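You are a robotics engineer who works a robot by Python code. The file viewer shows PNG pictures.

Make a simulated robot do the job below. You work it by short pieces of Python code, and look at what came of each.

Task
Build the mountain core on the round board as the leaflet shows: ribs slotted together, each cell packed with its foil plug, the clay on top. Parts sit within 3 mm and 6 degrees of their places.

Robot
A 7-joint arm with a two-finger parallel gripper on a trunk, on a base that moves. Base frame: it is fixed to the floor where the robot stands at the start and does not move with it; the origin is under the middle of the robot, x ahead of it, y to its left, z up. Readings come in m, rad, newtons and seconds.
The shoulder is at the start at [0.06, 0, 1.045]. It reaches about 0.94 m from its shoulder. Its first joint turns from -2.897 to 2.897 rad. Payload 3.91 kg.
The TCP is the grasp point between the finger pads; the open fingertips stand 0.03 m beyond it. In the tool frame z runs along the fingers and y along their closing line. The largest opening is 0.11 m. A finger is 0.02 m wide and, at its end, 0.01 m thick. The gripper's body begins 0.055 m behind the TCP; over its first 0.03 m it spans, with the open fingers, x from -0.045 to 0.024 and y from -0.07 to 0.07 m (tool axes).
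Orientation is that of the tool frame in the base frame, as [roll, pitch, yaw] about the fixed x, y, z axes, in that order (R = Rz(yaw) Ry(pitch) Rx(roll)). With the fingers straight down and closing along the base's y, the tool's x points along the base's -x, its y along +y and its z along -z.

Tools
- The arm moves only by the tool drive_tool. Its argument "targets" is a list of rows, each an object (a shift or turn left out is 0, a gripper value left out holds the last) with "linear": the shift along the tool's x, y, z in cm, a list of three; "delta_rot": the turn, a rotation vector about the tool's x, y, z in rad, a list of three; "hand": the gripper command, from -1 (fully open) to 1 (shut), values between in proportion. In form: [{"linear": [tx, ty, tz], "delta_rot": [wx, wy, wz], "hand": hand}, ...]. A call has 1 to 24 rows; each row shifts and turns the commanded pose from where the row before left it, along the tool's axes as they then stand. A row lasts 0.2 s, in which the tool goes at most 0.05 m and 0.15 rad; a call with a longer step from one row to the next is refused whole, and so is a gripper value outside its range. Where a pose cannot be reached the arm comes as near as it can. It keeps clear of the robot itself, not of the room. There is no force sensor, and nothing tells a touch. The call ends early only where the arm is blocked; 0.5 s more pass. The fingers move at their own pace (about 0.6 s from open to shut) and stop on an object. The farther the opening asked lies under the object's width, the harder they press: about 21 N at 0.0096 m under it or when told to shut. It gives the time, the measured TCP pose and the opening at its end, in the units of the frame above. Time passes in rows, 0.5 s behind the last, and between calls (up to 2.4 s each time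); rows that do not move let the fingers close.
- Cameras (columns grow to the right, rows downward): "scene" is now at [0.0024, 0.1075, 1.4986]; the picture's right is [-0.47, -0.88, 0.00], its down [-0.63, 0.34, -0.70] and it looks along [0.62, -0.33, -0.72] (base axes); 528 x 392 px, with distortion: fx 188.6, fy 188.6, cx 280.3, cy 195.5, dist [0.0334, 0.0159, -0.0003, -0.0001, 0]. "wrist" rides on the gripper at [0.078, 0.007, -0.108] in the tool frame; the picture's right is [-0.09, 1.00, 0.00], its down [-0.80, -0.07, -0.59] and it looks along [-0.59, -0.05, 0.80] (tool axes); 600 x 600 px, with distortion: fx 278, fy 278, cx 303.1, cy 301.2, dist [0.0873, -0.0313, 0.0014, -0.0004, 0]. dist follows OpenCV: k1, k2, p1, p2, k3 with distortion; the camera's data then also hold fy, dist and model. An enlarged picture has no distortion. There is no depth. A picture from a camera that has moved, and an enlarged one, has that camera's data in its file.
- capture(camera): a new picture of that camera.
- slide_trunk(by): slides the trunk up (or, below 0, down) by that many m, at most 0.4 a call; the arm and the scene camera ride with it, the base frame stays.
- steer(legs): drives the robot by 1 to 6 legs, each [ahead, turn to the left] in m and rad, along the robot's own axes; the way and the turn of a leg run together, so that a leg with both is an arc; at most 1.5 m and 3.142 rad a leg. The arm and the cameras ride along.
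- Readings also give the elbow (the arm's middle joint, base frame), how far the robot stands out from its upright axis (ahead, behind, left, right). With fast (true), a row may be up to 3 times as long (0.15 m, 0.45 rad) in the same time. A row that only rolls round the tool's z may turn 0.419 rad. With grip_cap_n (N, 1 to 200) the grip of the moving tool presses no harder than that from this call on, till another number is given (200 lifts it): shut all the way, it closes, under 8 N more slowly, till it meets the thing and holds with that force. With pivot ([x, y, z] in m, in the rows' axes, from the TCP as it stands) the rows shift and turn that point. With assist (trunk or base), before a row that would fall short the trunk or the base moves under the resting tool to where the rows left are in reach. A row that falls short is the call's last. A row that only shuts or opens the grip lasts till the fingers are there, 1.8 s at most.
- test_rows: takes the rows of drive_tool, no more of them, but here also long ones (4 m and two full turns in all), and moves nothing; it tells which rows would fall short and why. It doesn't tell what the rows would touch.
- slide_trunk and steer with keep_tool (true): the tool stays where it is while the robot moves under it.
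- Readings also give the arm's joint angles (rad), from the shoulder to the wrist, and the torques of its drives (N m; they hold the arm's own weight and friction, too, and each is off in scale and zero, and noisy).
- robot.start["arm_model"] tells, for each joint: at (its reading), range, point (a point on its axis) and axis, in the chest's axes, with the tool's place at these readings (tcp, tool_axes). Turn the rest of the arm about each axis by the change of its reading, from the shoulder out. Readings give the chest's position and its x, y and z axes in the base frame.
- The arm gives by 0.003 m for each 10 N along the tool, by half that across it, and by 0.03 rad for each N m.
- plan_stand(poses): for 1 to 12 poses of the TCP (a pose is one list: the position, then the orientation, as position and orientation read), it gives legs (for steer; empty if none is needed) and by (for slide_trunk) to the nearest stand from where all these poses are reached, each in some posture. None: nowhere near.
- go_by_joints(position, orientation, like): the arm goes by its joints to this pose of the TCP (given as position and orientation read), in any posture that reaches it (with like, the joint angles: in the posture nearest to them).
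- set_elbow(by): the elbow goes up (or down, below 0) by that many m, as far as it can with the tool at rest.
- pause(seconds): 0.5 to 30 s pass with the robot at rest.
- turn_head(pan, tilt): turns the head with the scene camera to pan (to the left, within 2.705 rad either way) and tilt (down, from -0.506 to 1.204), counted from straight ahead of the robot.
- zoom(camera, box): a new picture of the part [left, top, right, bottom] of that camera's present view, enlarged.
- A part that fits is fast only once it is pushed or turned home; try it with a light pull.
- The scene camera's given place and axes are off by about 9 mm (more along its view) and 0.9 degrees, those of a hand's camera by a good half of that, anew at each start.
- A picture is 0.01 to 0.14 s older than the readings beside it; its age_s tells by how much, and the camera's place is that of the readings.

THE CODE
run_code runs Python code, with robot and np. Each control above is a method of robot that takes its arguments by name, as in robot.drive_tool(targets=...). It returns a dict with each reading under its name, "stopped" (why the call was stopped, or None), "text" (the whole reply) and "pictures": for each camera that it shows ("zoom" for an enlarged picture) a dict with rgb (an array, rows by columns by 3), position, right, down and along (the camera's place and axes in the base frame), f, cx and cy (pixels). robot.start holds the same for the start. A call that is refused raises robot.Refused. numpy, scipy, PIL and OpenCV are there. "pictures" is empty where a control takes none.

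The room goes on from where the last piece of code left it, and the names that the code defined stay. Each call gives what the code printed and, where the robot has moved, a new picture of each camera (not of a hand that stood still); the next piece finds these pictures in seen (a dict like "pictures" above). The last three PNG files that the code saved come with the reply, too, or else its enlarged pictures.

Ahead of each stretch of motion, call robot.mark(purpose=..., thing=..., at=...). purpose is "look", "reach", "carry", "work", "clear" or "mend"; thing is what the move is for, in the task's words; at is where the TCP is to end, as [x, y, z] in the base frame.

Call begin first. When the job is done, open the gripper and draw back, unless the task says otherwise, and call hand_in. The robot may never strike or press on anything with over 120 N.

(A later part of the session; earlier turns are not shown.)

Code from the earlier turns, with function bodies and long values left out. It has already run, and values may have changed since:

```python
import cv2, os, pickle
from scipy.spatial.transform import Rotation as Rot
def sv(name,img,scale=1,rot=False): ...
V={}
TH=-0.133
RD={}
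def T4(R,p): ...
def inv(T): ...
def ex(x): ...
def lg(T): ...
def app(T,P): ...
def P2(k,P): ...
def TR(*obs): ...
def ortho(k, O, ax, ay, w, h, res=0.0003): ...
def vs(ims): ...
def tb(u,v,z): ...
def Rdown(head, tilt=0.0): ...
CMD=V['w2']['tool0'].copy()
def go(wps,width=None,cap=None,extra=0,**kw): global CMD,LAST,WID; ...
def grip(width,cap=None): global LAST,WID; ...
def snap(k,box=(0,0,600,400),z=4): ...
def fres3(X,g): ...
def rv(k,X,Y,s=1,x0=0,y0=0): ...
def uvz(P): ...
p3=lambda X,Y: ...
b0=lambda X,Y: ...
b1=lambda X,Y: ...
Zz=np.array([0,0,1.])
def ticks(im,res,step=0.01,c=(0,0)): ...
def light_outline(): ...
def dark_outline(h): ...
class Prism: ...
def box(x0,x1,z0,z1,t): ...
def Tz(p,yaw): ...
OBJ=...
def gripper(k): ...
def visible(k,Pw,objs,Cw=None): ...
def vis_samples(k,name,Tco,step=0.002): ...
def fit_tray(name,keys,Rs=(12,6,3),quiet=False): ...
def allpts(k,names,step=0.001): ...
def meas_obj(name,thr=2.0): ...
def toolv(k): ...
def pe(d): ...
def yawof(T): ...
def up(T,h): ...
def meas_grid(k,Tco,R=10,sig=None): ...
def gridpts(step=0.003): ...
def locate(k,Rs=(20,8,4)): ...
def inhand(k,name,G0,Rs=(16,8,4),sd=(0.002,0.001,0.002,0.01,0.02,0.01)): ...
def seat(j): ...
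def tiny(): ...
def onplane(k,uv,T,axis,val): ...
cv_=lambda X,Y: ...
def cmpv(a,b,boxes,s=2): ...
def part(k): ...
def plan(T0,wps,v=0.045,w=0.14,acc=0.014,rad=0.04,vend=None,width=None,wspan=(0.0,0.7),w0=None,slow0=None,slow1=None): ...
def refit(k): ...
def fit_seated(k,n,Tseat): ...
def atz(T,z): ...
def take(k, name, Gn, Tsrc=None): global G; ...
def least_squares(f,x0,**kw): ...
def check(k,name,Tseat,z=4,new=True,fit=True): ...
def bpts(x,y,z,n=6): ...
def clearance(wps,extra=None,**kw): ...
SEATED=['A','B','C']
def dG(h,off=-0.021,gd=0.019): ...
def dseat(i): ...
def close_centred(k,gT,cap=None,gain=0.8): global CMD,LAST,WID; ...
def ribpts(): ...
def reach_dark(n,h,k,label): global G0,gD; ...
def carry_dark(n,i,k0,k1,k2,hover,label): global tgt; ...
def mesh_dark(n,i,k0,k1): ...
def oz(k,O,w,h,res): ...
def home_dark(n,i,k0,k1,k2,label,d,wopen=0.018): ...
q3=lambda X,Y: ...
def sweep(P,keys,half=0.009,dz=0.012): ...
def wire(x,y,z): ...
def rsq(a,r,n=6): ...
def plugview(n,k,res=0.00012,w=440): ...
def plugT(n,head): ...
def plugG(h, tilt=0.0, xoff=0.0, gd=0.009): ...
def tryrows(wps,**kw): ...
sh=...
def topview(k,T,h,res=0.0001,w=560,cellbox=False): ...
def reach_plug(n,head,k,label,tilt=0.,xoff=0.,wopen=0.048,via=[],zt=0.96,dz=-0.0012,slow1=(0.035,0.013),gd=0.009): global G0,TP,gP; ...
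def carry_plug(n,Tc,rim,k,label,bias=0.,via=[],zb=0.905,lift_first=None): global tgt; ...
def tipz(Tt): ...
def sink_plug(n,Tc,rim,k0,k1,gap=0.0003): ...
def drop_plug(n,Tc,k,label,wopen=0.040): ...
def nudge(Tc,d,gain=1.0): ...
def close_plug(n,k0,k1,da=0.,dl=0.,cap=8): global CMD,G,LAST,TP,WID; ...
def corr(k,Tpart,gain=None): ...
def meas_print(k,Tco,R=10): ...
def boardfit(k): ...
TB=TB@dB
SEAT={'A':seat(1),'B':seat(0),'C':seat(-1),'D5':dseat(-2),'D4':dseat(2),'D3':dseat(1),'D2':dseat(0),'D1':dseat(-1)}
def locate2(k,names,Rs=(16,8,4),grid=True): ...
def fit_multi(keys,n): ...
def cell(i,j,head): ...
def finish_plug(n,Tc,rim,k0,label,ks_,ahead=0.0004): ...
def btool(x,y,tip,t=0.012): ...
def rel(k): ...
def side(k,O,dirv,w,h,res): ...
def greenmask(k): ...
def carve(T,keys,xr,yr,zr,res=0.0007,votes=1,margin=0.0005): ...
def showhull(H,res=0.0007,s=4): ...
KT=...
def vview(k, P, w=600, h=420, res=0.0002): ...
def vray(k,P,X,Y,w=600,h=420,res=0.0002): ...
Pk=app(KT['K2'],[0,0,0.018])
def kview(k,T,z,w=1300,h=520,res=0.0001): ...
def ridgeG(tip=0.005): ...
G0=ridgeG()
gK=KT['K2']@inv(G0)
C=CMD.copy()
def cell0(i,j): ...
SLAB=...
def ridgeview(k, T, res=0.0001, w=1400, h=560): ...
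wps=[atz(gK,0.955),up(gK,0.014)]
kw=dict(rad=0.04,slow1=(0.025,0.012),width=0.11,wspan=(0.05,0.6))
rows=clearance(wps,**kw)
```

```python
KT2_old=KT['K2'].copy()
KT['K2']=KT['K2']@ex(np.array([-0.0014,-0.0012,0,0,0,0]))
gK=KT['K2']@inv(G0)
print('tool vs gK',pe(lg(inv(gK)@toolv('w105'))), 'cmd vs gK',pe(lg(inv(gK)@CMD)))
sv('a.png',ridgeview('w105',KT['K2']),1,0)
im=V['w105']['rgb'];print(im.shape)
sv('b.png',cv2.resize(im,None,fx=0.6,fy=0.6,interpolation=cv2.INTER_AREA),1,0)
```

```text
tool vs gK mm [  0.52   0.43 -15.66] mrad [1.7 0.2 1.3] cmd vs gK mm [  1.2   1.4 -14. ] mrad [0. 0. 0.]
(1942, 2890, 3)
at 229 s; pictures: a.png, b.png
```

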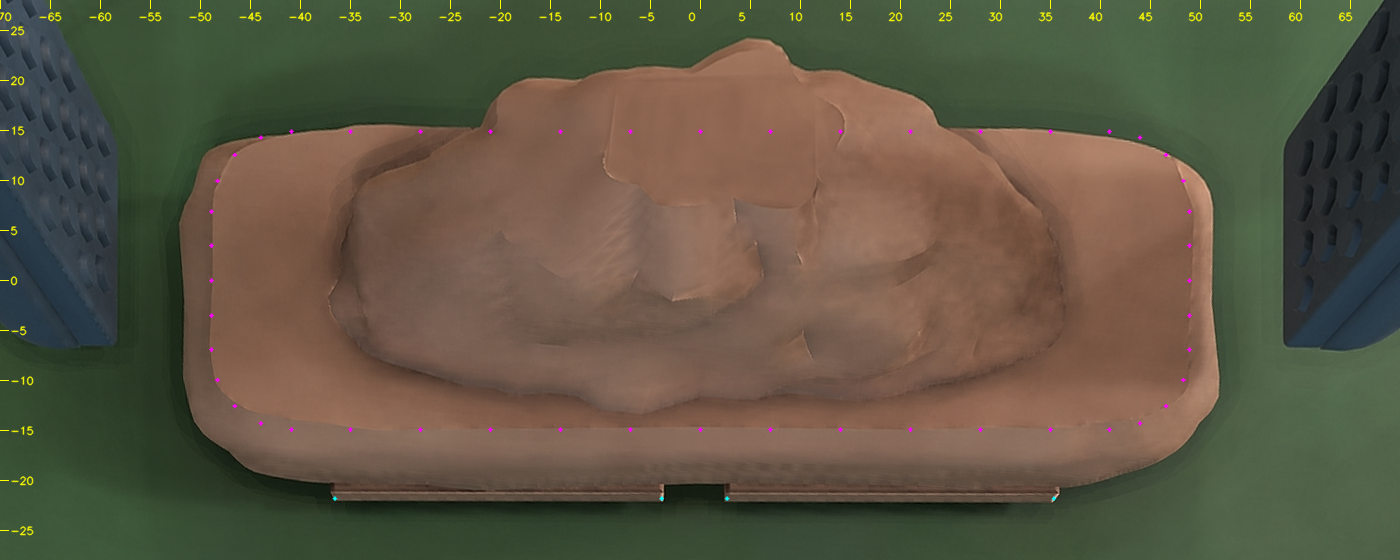

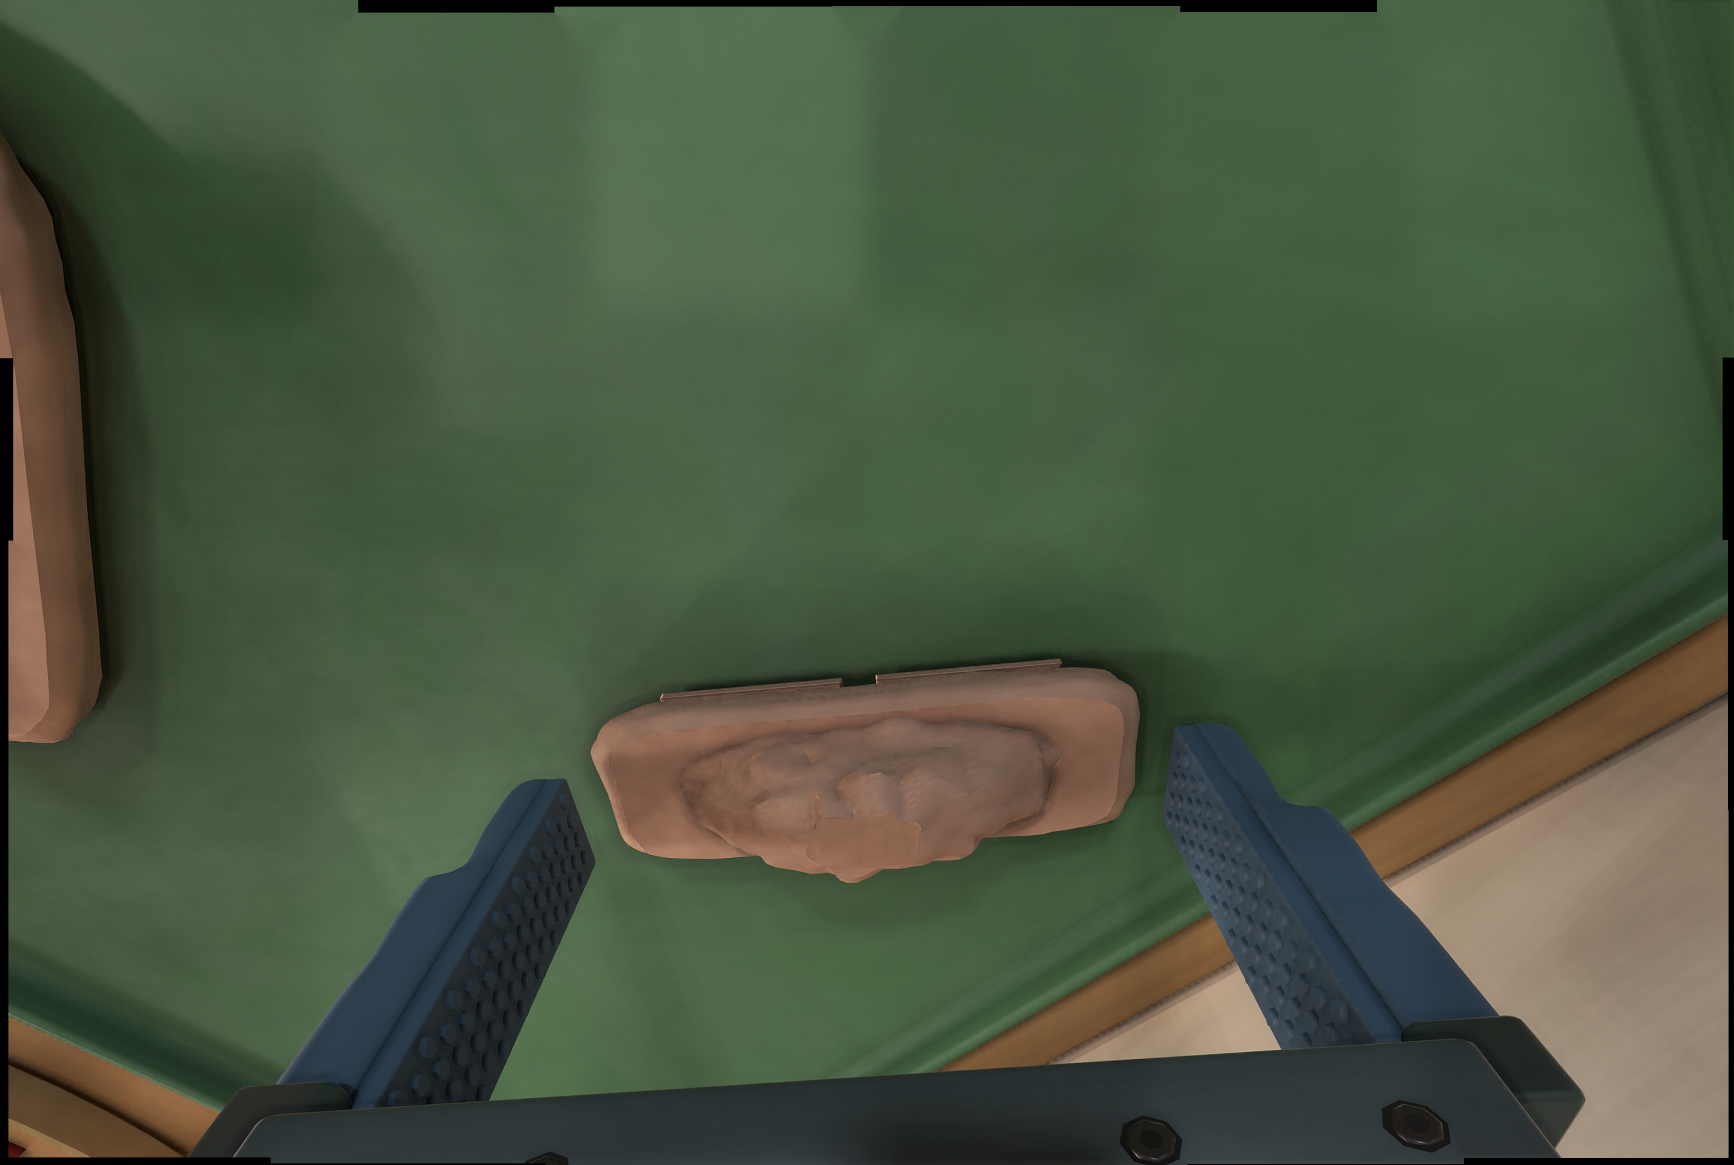

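```python
tq0=np.array(LAST['torques']) if 'torques' in LAST else None
print([k for k in LAST.keys()])
robot.mark(purpose='reach',thing='first clay ridge',at=[float(x) for x in gK[:3,3]])
C=CMD@ex(np.array([-0.0004,-0.0004,0.0105,0,0,0]))
go([C],v=0.005,acc=0.01)
snap('w106')
print('tool vs gK',pe(lg(inv(gK)@toolv('w106'))), 'cmd vs gK',pe(lg(inv(gK)@CMD)))
sv('a.png',ridgeview('w106',KT['K2']),1,0)
print(RD['w105']['text']);print(RD['w106']['text'])
```

```text
['stopped', 'text', 'clock', 'position', 'orientation', 'width', 'joint angles', 'joint torques', 'elbow', "joints allow a turn about the tool's z of", 'trunk travel left (down, up)', 'robot x, y, heading', 'stands out', 'chest position', 'chest axes', 'head pan, tilt', 'pictures']
t 230.3 uvz [0.8366 0.0335 0.8433] err(tool) mm [ 2.8  0.8 -0.4] mrad [ 1.6 -0.  -0.2] w 0.1098 elbow [ 0.504 -0.005  1.154] chest z 1.1344
  q [-0.405, 1.433, -0.538, 0.625, 0.583, 1.176, 0.703] tq [0.2, -26.69, -2.62, -5.05, 0.0, 0.15, 0.01]
w106 (1554, 2312, 3)
tool vs gK mm [ 3.02  1.45 -3.98] mrad [ 1.5 -0.1 -0.5] cmd vs gK mm [ 0.8  1.  -3.5] mrad [ 0.  0. -0.]
clock: 229.3
position: [0.8347, -0.0814, 0.8553]
orientation: [-3.14, 0.0, 2.359]
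width: 0.1098
joint angles: [-0.407, 1.415, -0.543, 0.628, 0.581, 1.19, 0.703]
joint torques: [-0.5, -27.3, -2.47, -4.98, 0.06, -0.06, -0.02]
elbow: [0.4987, -0.0746, 1.1625]
joints allow a turn about the tool's z of: [2.269, -3.84]
trunk travel left (down, up): [-0.58, 0.03]
robot x, y, heading: [0.0654, -0.1404, -0.156]
stands out: [0.804, 0.256, 0.258, 0.258]
chest position: [0.0663, -0.1411, 1.1344]
chest axes: [[0.9885, -0.1515, 0.0], [0.1515, 0.9885, -0.0002], [0.0, 0.0002, 1.0]]
head pan, tilt: [-0.25, 0.848]
clock: 230.3
position: [0.8337, -0.0777, 0.8433]
orientation: [-3.14, 0.0, 2.361]
width: 0.1098
joint angles: [-0.405, 1.433, -0.538, 0.625, 0.583, 1.176, 0.703]
joint torques: [0.2, -26.69, -2.62, -5.05, 0.0, 0.15, 0.01]
elbow: [0.4991, -0.0719, 1.1538]
joints allow a turn about the tool's z of: [2.269, -3.84]
trunk travel left (down, up): [-0.58, 0.03]
robot x, y, heading: [0.0655, -0.1404, -0.156]
stands out: [0.803, 0.256, 0.258, 0.258]
chest position: [0.0664, -0.1411, 1.1344]
chest axes: [[0.9885, -0.1513, -0.0001], [0.1513, 0.9885, -0.0001], [0.0001, 0.0001, 1.0]]
head pan, tilt: [-0.25, 0.848]
at 230 s; pictures: scene, wrist, a.png
```

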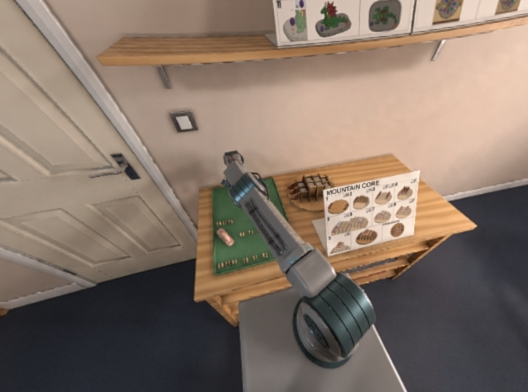

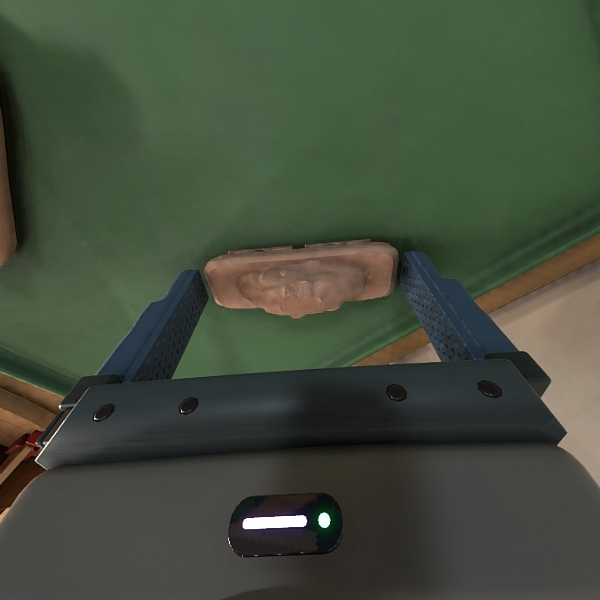

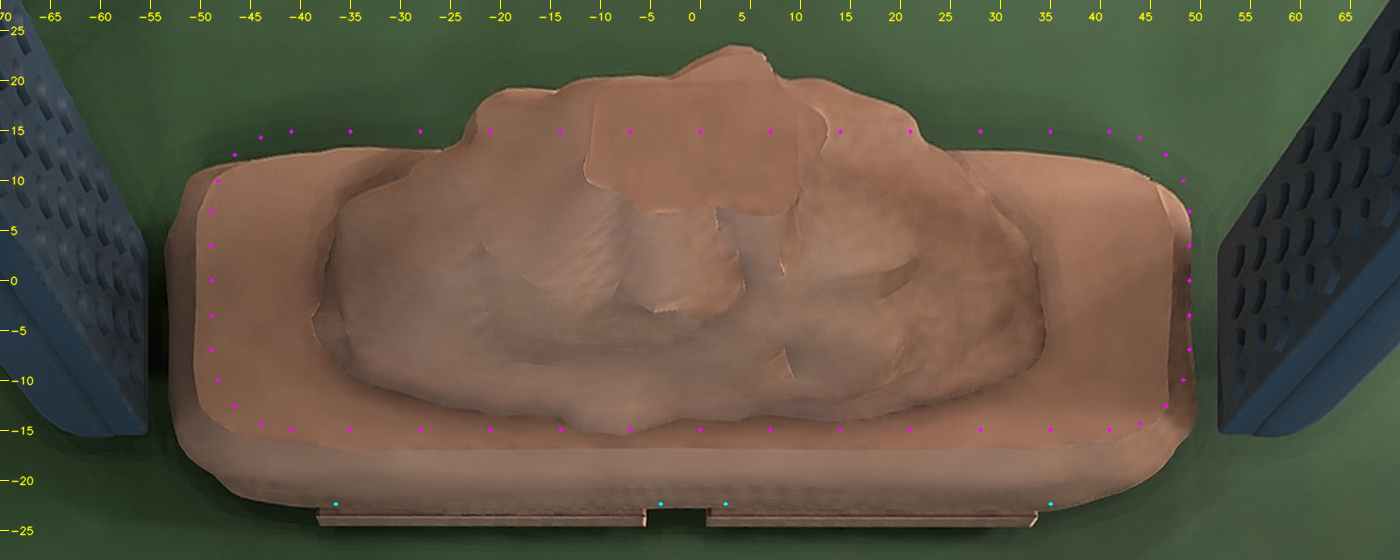

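```python
C=CMD@ex(np.array([-0.0005,0.0,0.004,0,0,0]))
go([C],v=0.005,acc=0.01)
grip(0.0,12)
snap('w107')
print('tool vs gK',pe(lg(inv(gK)@toolv('w107'))), 'cmd vs gK',pe(lg(inv(gK)@CMD)))
sv('a.png',ridgeview('w107',toolv('w107')@G0),1,0)
```

```text
t 231.0 uvz [0.8394 0.0312 0.8397] err(tool) mm [-0.3  0.6 -0.8] mrad [ 1.6 -0.  -0.2] w 0.1098 elbow [ 0.503 -0.012  1.152] chest z 1.1344
  q [-0.398, 1.447, -0.538, 0.604, 0.581, 1.18, 0.707] tq [-0.16, -26.54, -2.28, -4.67, 0.06, -0.05, -0.04]
t 231.8 uvz [0.8378 0.0307 0.8381] err(tool) mm [ 0.6 -0.8  0.8] mrad [ 0.6 -0.  -0.2] w 0.1074 elbow [ 0.503 -0.012  1.152] chest z 1.1344
  q [-0.398, 1.449, -0.538, 0.602, 0.581, 1.178, 0.707] tq [-0.12, -27.15, -2.29, -4.9, 0.13, -0.06, -0.06]
w107 (1554, 2312, 3)
tool vs gK mm [1.11 0.9  0.64] mrad [ 0.4  0.1 -0.7] cmd vs gK mm [0.3 1.  0.5] mrad [0. 0. 0.]
at 232 s; pictures: scene, wrist, a.png
```

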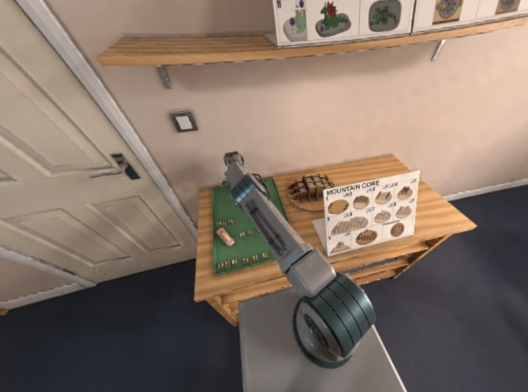

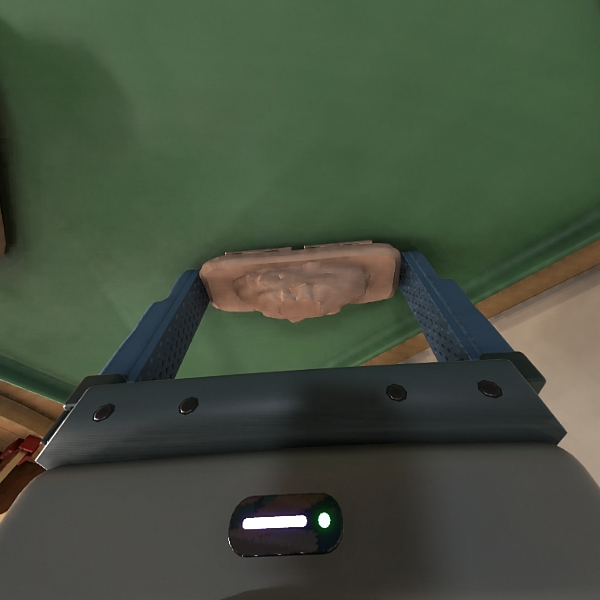

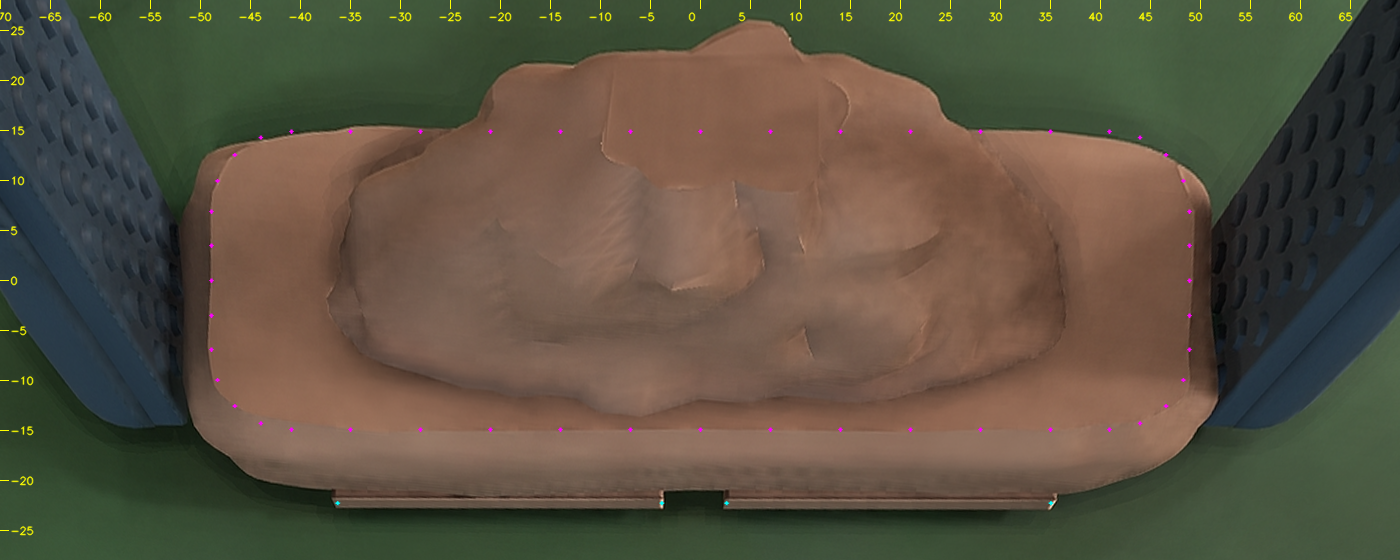

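```python
G=G0.copy()
for n in SEATED:
    T=inv(TB)@OBJ[n][1]; print(n,np.round(T[:3,3]*1000,1),np.round(np.degrees(np.arctan2(T[1,0],T[0,0])),2))
print(OBJ.keys())
```

```text
A [ 0.7 42.7 -0.3] 0.04
B [ 0.7  0.3 -0.4] 0.06
C [  0.6 -41.6  -0.3] 0.07
D5 [-84.    0.5  -0.3] 90.05
D4 [84.9  0.5 -0.4] 89.97
D3 [42.6  0.4 -0.2] 90.05
D2 [0.5 1.2 0. ] 90.27
D1 [-42.2   0.9  -0.5] 90.07
dict_keys(['A', 'B', 'C', 'D1', 'D2', 'D3', 'D4', 'D5', 'P1', 'P5', 'P8', 'P2', 'P6', 'P4', 'P3', 'P7'])
at 232 s; pictures: none, as the robot has not moved
```

```python
Rz90=Rot.from_euler('z',np.pi/2).as_matrix()
def cseat(x,y,rim): return TB@T4(Rz90,[x,y,rim-0.004])
SEAT['K2']=cseat(-0.0631,0.0005,0.046)
OBJ['K2s']=[box(-0.054,0.054,0.0,0.0145,0.036),CMD@G]
OBJ['K2c']=[box(-0.037,0.037,0.014,0.035,0.027),CMD@G]
def setclay(n,T):
    for s in 'sc': OBJ[n+s][1]=T
def cchk(k,n,new=True):
    if new: snap(k)
    setclay(n,part(k))
    SEATED.extend([n+'s',n+'c'])
    try: locate2(k,RIBS)
    finally:
        SEATED.remove(n+'s');SEATED.remove(n+'c')
    setclay(n,part(k));d=lg(inv(SEAT[n])@part(k));print('part vs seat',pe(d));return d
RIBS=list(SEATED)
hov=cseat(-0.0645,0.0005,0.046+0.004+0.007)@inv(G)
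rd=hov[:3,3]-sh;rd[2]=0;hov[:3,3]+=0.0014*rd/np.linalg.norm(rd)
zt=0.905+0.035
wps=[atz(CMD,zt),atz(cseat(-0.069,0.0005,0.05)@inv(G),zt+0.005),hov]
print([np.round(uvz(w[:3,3]),4) for w in wps])
rows=clearance(wps,slow0=(0.01,0.008),slow1=(0.02,0.01),rad=[0.04,0.03])
print(robot.test_rows(targets=rows[:24])['text'][:600])
_,path=plan(CMD,wps,slow0=(0.01,0.008),slow1=(0.02,0.01),rad=[0.04,0.03])
for T in path: print(np.round((inv(TB)@T@G)[:3,3]*1000,1))
```

```text
[array([0.8388, 0.0309, 0.94  ]), array([ 0.7566, -0.2894,  0.945 ]), array([ 0.7575, -0.2943,  0.9032])]
rows 16 leaflet clearance 0.141 shelf 0.196
every row is in reach
[-395.    56.4   -5.3]
[-395.    56.4    4.2]
[-395.    56.4   25.4]
[-394.3   56.3   59.5]
[-376.8   53.3   85.9]
[-337.4   46.6   90.7]
[-293.8   39.1   91.3]
[-250.3   31.6   92. ]
[-206.8   24.1   92.7]
[-163.2   16.7   93.3]
[-119.7    9.2   94. ]
[-82.2   2.8  93.8]
[-68.3   1.1  81.3]
[-66.1   1.3  69.5]
[-65.    1.7  59.8]
[-64.3   1.9  53. ]
at 232 s; pictures: scene, wrist
```

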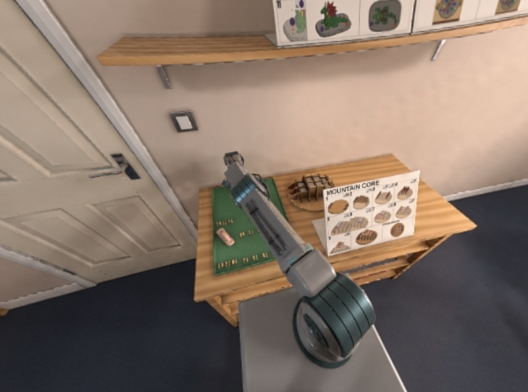

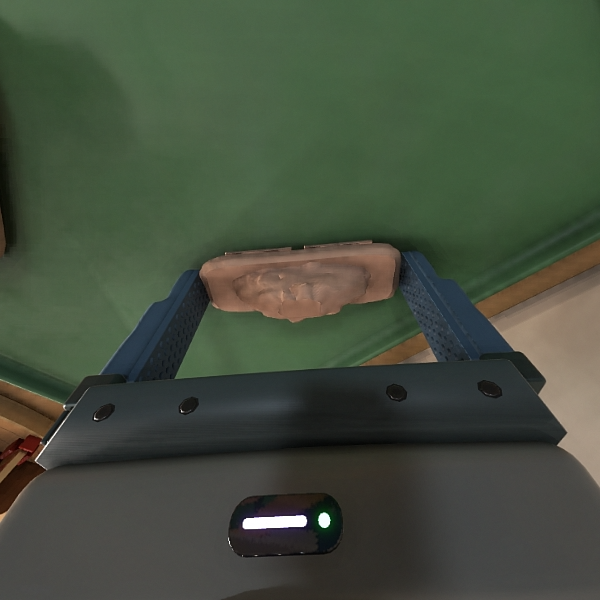

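```python
hov=cseat(-0.0652,0.0005,0.046+0.004+0.007)@inv(G)
rd=hov[:3,3]-sh;rd[2]=0;hov[:3,3]+=0.0012*rd/np.linalg.norm(rd)
wps=[atz(CMD,zt),atz(cseat(-0.070,0.0005,0.05)@inv(G),zt+0.005),hov]
robot.mark(purpose='carry',thing='first clay ridge',at=[float(x) for x in (SEAT['K2']@inv(G))[:3,3]])
go(wps,slow0=(0.01,0.008),slow1=(0.02,0.01),rad=[0.04,0.03])
d=cchk('w108','K2')
sv('a.png',ridgeview('w108',part('w108')),1,0)
sv('b.png',cv2.resize(V['w108']['rgb'],None,fx=0.7,fy=0.7,interpolation=cv2.INTER_AREA),1,1)
```

```text
t 235.4 uvz [ 0.7564 -0.2936  0.9044] err(tool) mm [-0.1 -1.  -1.2] mrad [2.6 1.  3.5] w 0.1073 elbow [ 0.5   -0.11   1.268] chest z 1.1348
  q [-0.154, 1.141, -0.738, 1.265, 0.798, 1.03, 0.942] tq [-0.19, -23.78, -5.44, -4.66, 0.07, 0.0, -0.09]
w108 (1554, 2312, 3)
w108 [0.8, 0.5, 0.5, 0.8, 2.0, 1.5, 0.2] vs reading mm [ 1.38 -0.62  0.83] mrad [-0.1  1.7  1.5]
part vs seat mm [-0.24  2.87 11.2 ] mrad [ 2.8  2.4 -5. ]
at 235 s; pictures: scene, wrist, a.png, b.png
```

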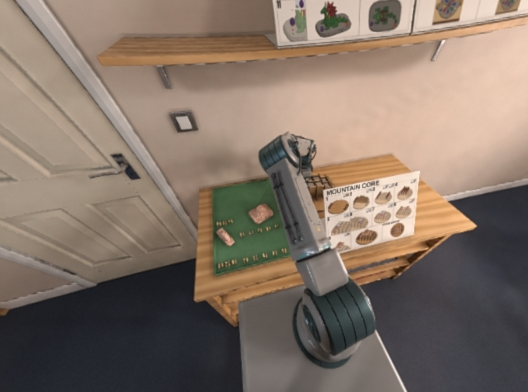

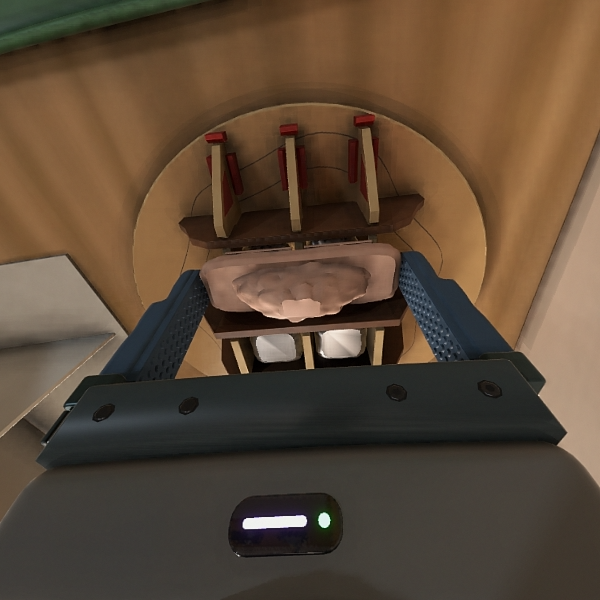

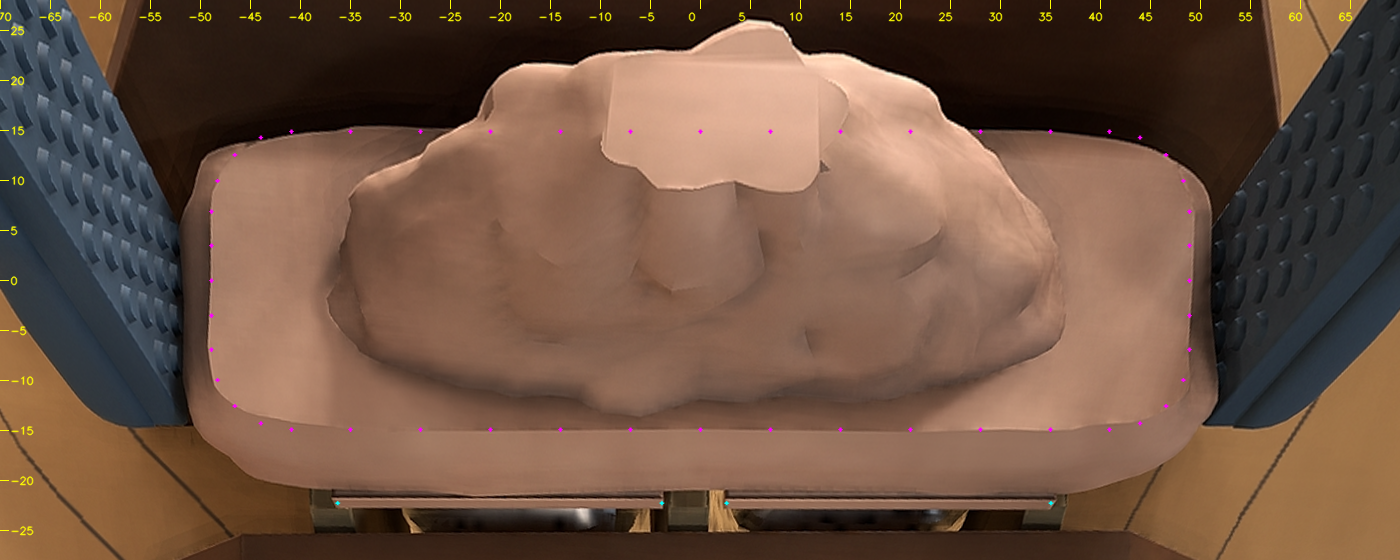

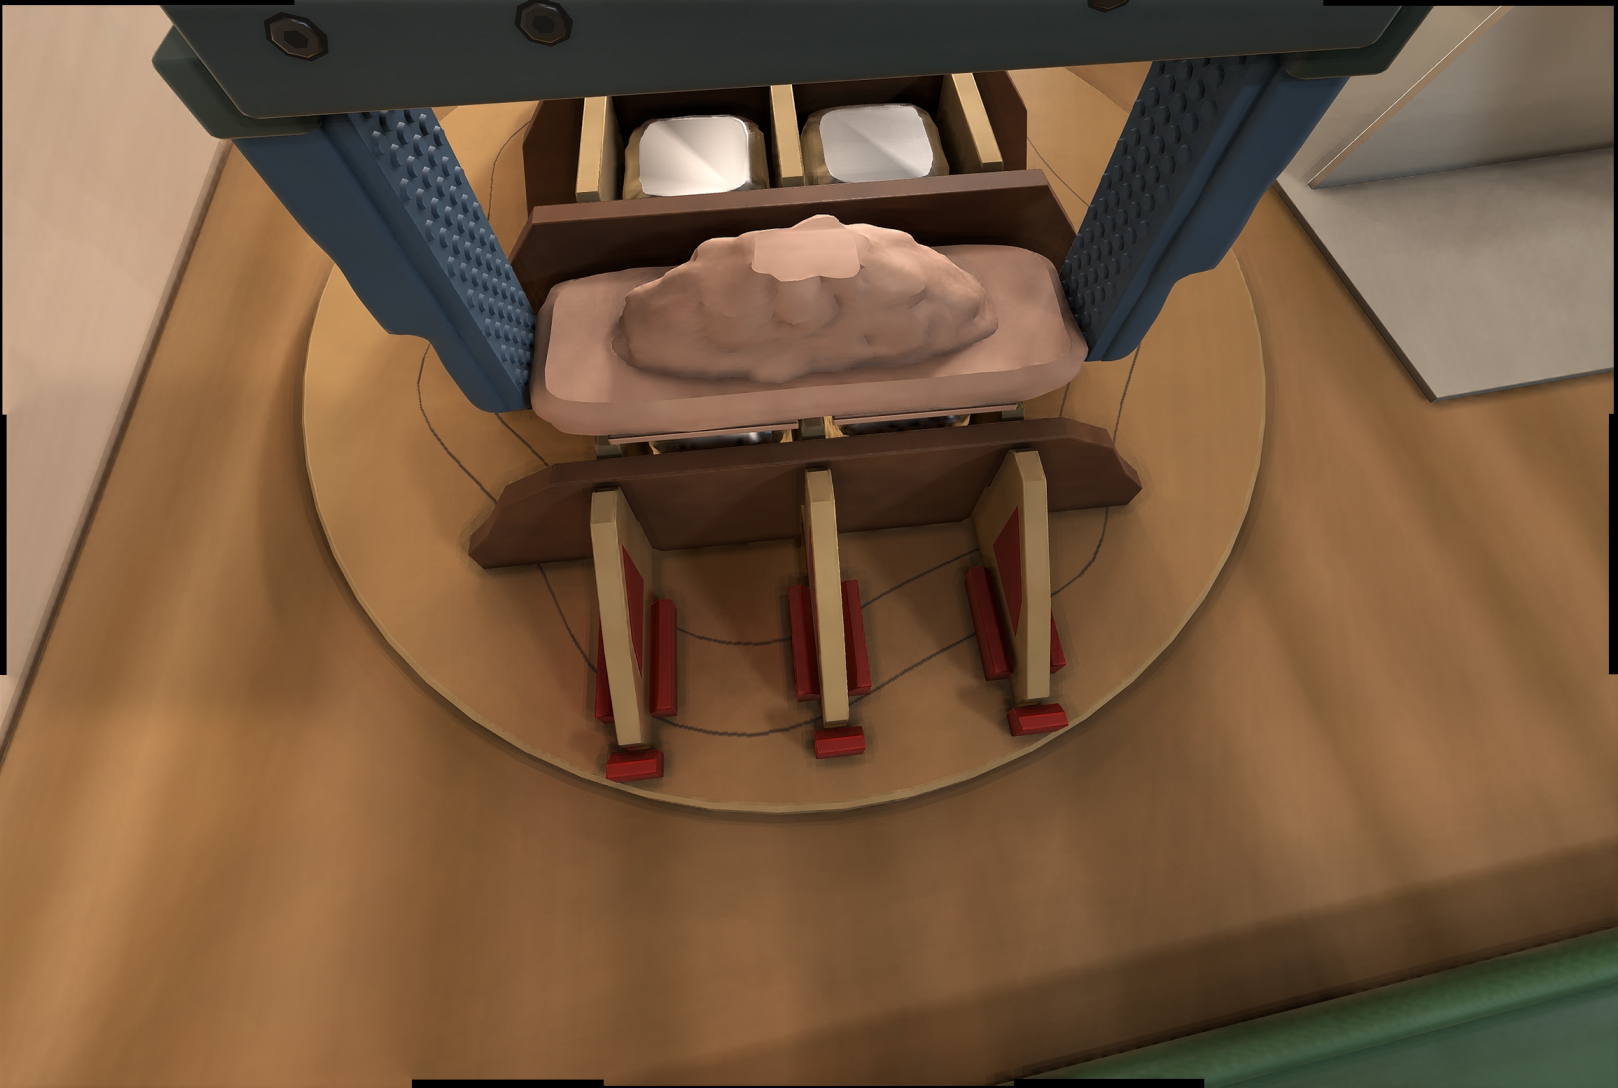

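```python
def shift(Ts,dx,dy,dz,yaw=0.):
    C=CMD.copy();C[:3,3]+=Ts[:3,:3]@np.array([dx,dy,dz]);C[:3,:3]=Rot.from_rotvec([0,0,yaw]).as_matrix()@C[:3,:3];return C
C1=shift(SEAT['K2'],0.0003,-0.0026,-0.0035,0.004);C2=shift(SEAT['K2'],0.0003,-0.0027,-0.0065,0.004)
go([C1,C2],v=0.003,acc=0.01)
d=cchk('w109','K2')
sv('a.png',ridgeview('w109',part('w109'),h=700),1,0)
```

```text
t 236.3 uvz [ 0.7558 -0.2963  0.8974] err(tool) mm [-0.2 -1.7 -0.7] mrad [2.6 1.  5.5] w 0.1073 elbow [ 0.503 -0.113  1.262] chest z 1.1348
  q [-0.147, 1.154, -0.733, 1.257, 0.799, 1.025, 0.941] tq [-0.16, -24.68, -5.63, -3.76, 0.12, -0.03, -0.09]
w109 (1554, 2312, 3)
w109 [0.9, 0.4, 0.5, 0.8, 2.1, 0.6, 0.2] vs reading mm [1.11 0.06 0.34] mrad [0.5 1.6 2.7]
part vs seat mm [0.47 0.41 4.81] mrad [ 2.9  3.1 -4.4]
at 236 s; pictures: scene, wrist, a.png
```

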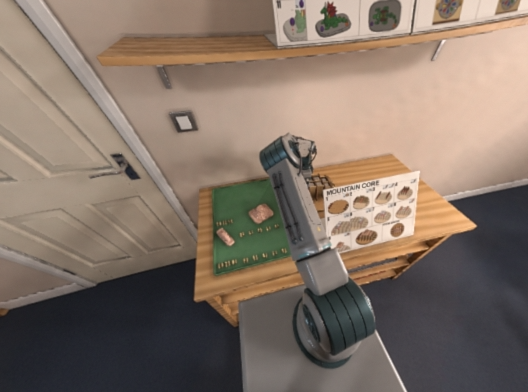

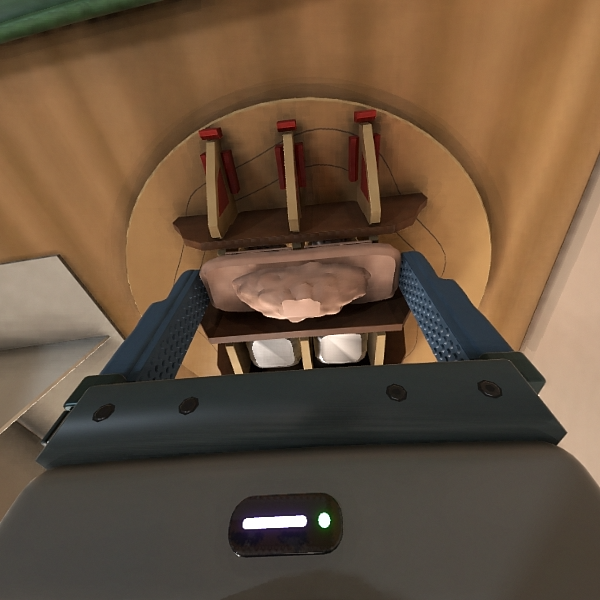

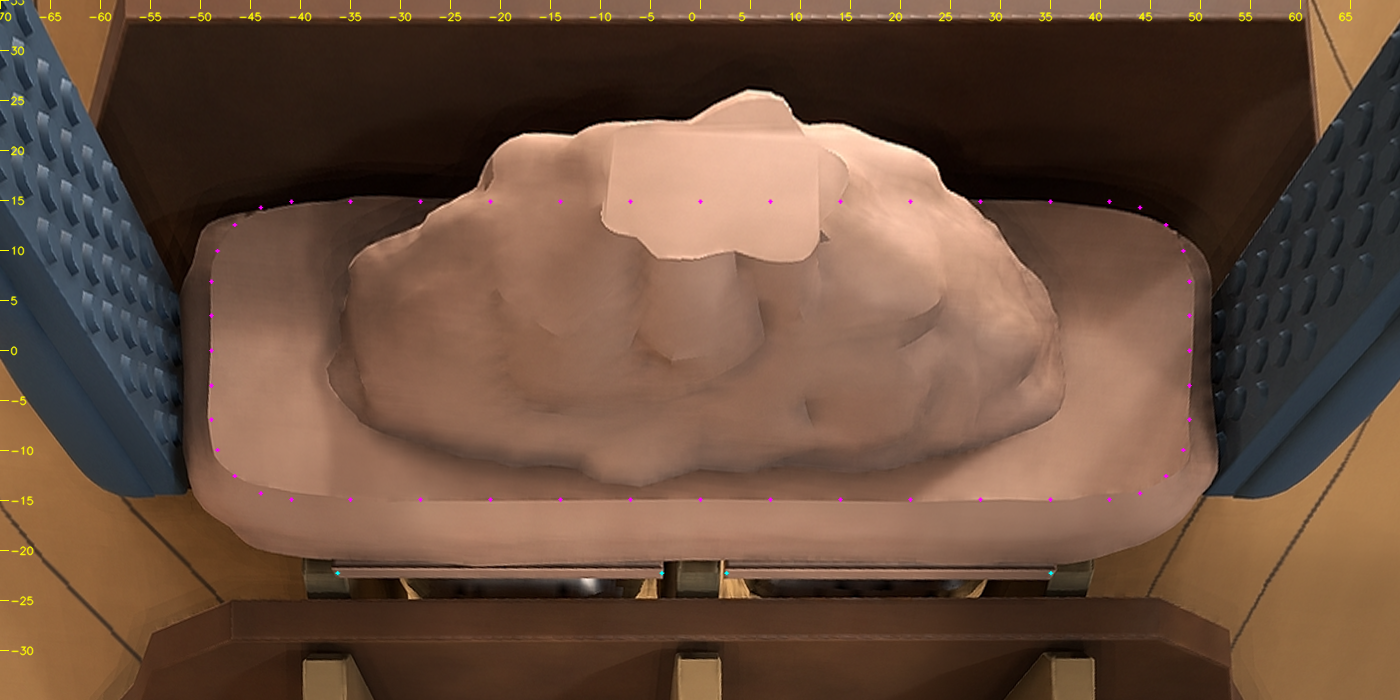

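```python
go([shift(SEAT['K2'],-0.0003,-0.0001,-0.0058,0.002)],v=0.003,acc=0.01)
d=cchk('w110','K2')
sv('a.png',ridgeview('w110',part('w110'),h=700),1,0)
```

```text
t 237.2 uvz [ 0.7577 -0.2951  0.8912] err(tool) mm [ 1.2  0.5 -0.3] mrad [2.6 2.  0.5] w 0.1073 elbow [ 0.503 -0.114  1.26 ] chest z 1.1348
  q [-0.143, 1.162, -0.726, 1.255, 0.801, 1.016, 0.932] tq [-0.25, -24.33, -5.51, -4.56, 0.14, 0.02, -0.07]
w110 (1554, 2312, 3)
w110 [0.8, 0.5, 0.7, 1.1, 2.1, 0.5, 0.2] vs reading mm [ 0.65 -0.81 -0.4 ] mrad [0.3 0.9 1.8]
part vs seat mm [ 0.4   0.43 -0.77] mrad [2.2 3.1 4.1]
at 237 s; pictures: scene, wrist, a.png
```

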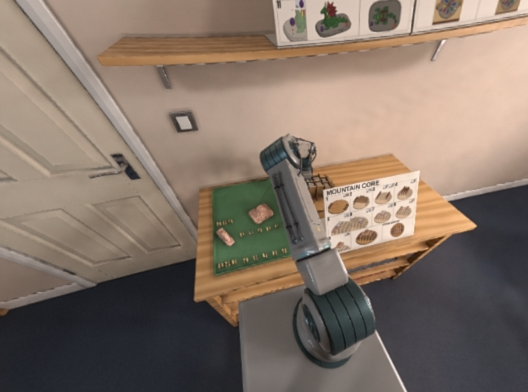

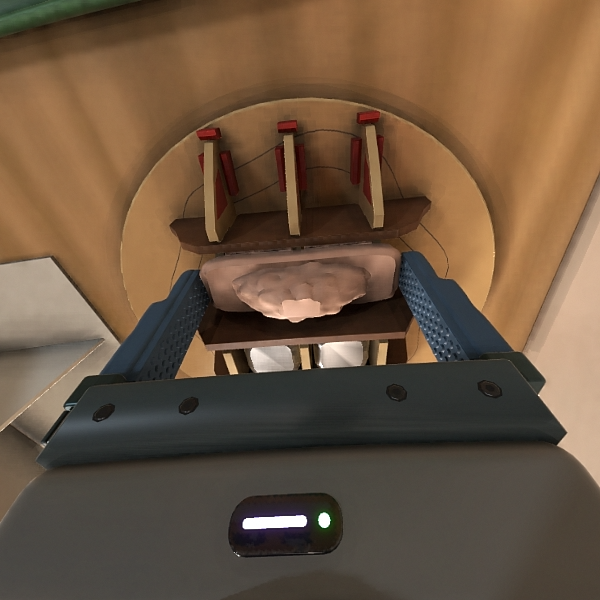

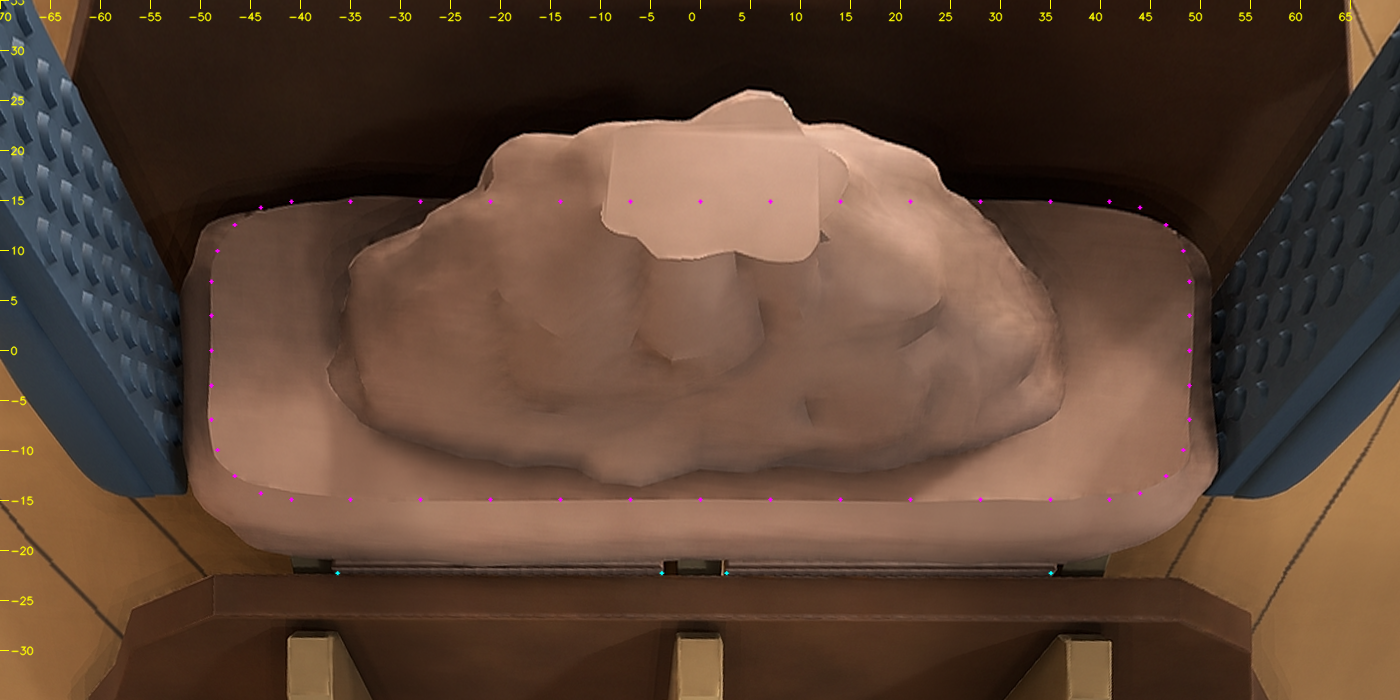

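```python
gK1=KT['K1']@inv(G0)
robot.mark(purpose='clear',thing='first clay ridge',at=[float(x) for x in up(CMD,0.06)[:3,3]])
grip(0.11)
d=cchk('w111','K2')
sv('a.png',ridgeview('w111',SEAT['K2'],h=700),1,0)
hov=up(gK1,0.015)
mid=T4(Rdown(TH+np.radians(-82)) if False else CMD[:3,:3],tb(0.70,-0.16,0.965))
print(np.round(uvz(gK1[:3,3]),4), np.degrees(np.arctan2(-gK1[1,0],-gK1[0,0])-TH), np.degrees(np.arctan2(-CMD[1,0],-CMD[0,0])-TH))
```

```text
t 237.8 uvz [ 0.7578 -0.295   0.8911] err(tool) mm [ 1.4  0.5 -0.2] mrad [2.6 2.  0.5] w 0.11 elbow [ 0.505 -0.115  1.257] chest z 1.1348
  q [-0.143, 1.162, -0.726, 1.253, 0.801, 1.016, 0.932] tq [-0.21, -23.73, -5.76, -4.18, 0.08, 0.1, -0.03]
w111 (1554, 2312, 3)
w111 [0.8, 0.5, 0.7, 1.2, 2.2, 0.5, 0.2] vs reading mm [ 0.65 -0.75 -0.33] mrad [0.1 1.  1.7]
part vs seat mm [ 0.58  0.57 -0.94] mrad [2.3 2.8 4.4]
[0.5829 0.1342 0.8394] -59.71352110243458 -94.31638354226
at 238 s; pictures: scene, wrist, a.png
```

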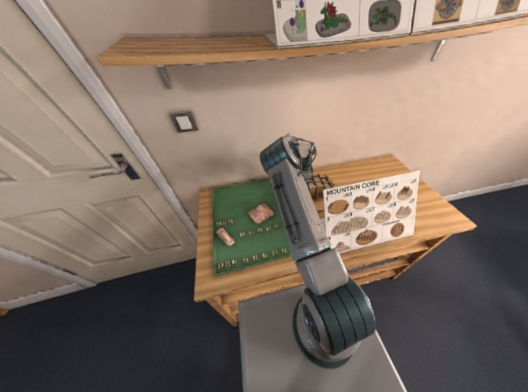

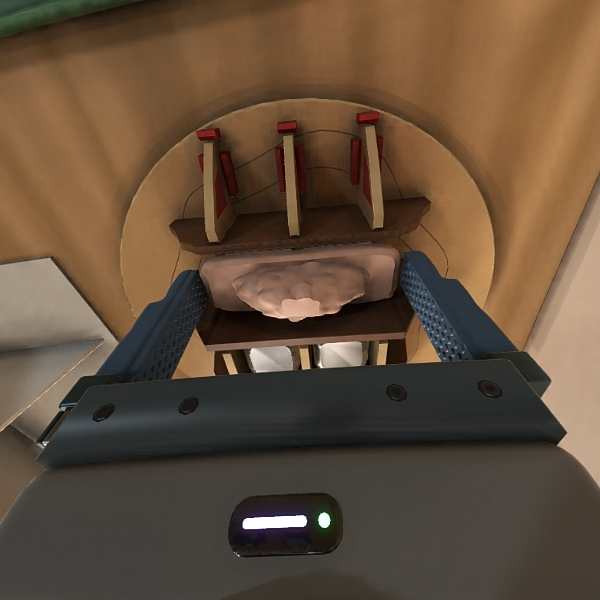

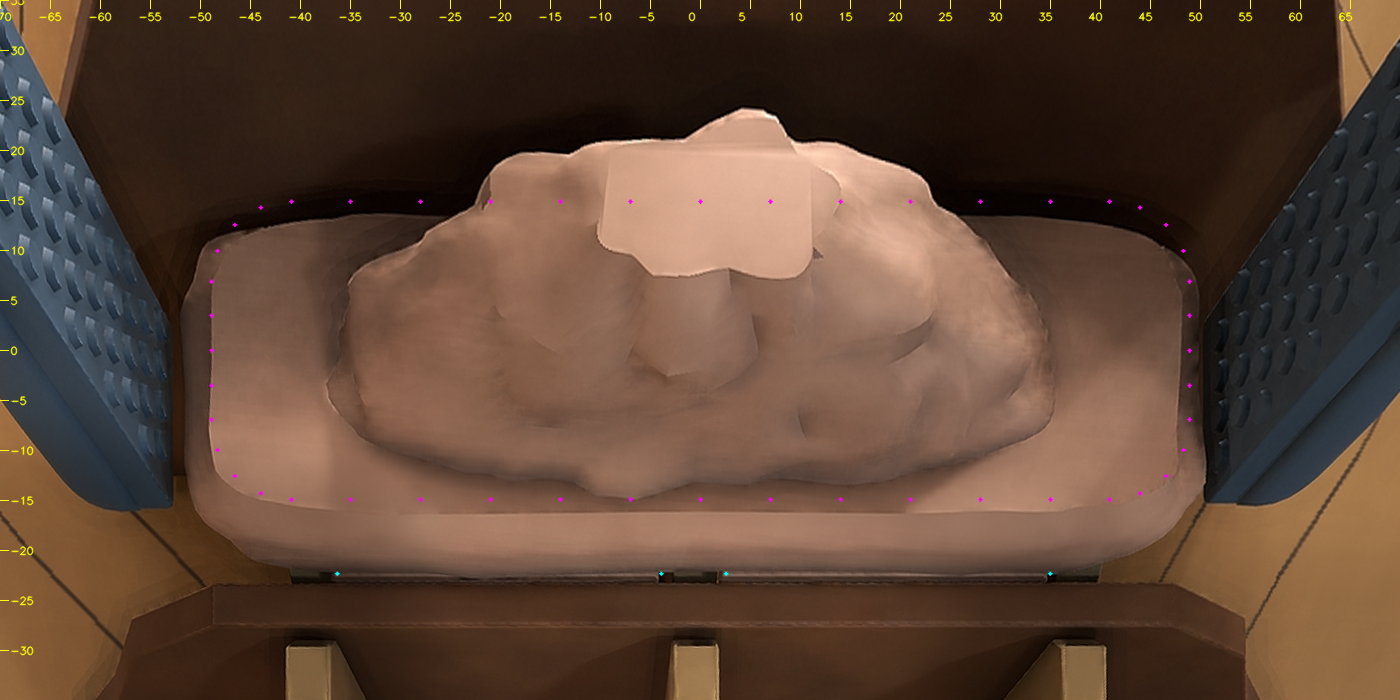

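```python
setclay('K2',SEAT['K2']@ex(np.array([0.00045,0.0008,-0.0009,0,0,0])))
hov=up(gK1,0.014)
rd=hov[:3,3]-sh;rd[2]=0;hov[:3,3]+=0.0012*rd/np.linalg.norm(rd)
wps=[atz(CMD,0.955),T4(Rdown(TH+np.radians(-82)),tb(0.70,-0.15,0.955)),atz(hov,0.92),hov]
kw=dict(slow0=(0.012,0.005),slow1=(0.012,0.01),rad=[0.035,0.06,0.035])
rows=clearance(wps,**kw)
print(robot.test_rows(targets=rows[:24])['text'][:600])
_,path=plan(CMD,wps,**kw)
for T in path: print(np.round(uvz(T[:3,3]),3))
```

```text
rows 19 leaflet clearance 0.115 shelf 0.185
every row is in reach
[ 0.757 -0.296  0.895]
[ 0.757 -0.296  0.9  ]
[ 0.757 -0.296  0.907]
[ 0.757 -0.296  0.926]
[ 0.754 -0.287  0.949]
[ 0.74  -0.252  0.955]
[ 0.724 -0.21   0.955]
[ 0.707 -0.168  0.954]
[ 0.69  -0.127  0.952]
[ 0.674 -0.085  0.947]
[ 0.657 -0.044  0.942]
[ 0.64  -0.003  0.937]
[0.623 0.039 0.932]
[0.606 0.08  0.927]
[0.59  0.119 0.919]
[0.584 0.134 0.896]
[0.584 0.135 0.872]
[0.584 0.135 0.86 ]
[0.584 0.135 0.853]
at 238 s; pictures: scene, wrist
```

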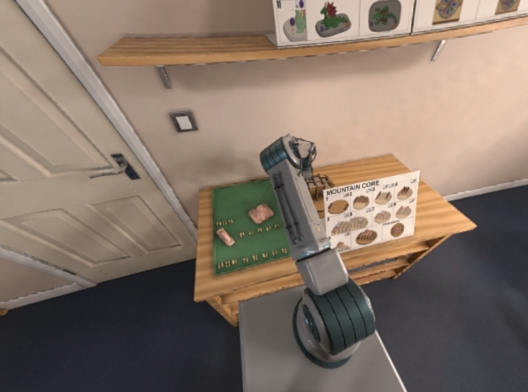

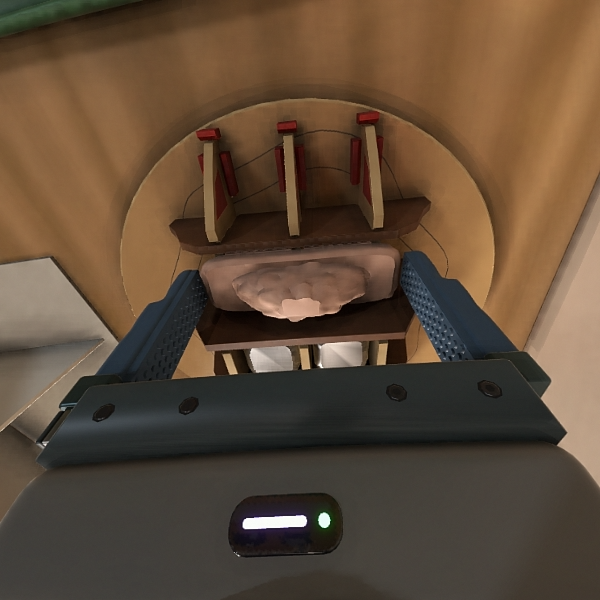

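```python
robot.mark(purpose='reach',thing='second clay ridge',at=[float(x) for x in gK1[:3,3]])
go(wps,**kw)
snap('w112')
print('tool vs gK',pe(lg(inv(gK1)@toolv('w112'))), 'cmd vs gK',pe(lg(inv(gK1)@CMD)))
sv('a.png',ridgeview('w112',KT['K1'],w=1700,h=900),1,0)
sv('b.png',cv2.resize(V['w112']['rgb'],None,fx=0.7,fy=0.7,interpolation=cv2.INTER_AREA),1,1)
```

```text
t 242.1 uvz [0.5841 0.1345 0.8562] err(tool) mm [-0.3  0.1 -2.8] mrad [0.4 5.  5.4] w 0.11 elbow [0.354 0.122 1.33 ] chest z 1.1338
  q [-0.953, 0.955, -0.531, 1.775, 0.778, 0.635, 0.983] tq [0.08, -20.06, -3.52, -3.2, 0.1, -0.05, -0.06]
w112 (1554, 2312, 3)
tool vs gK mm [ -0.3    1.01 -16.71] mrad [0.7 4.1 4.2] cmd vs gK mm [  0.02   1.2  -14.  ] mrad [ 0.  0. -0.]
at 242 s; pictures: scene, wrist, a.png, b.png
```

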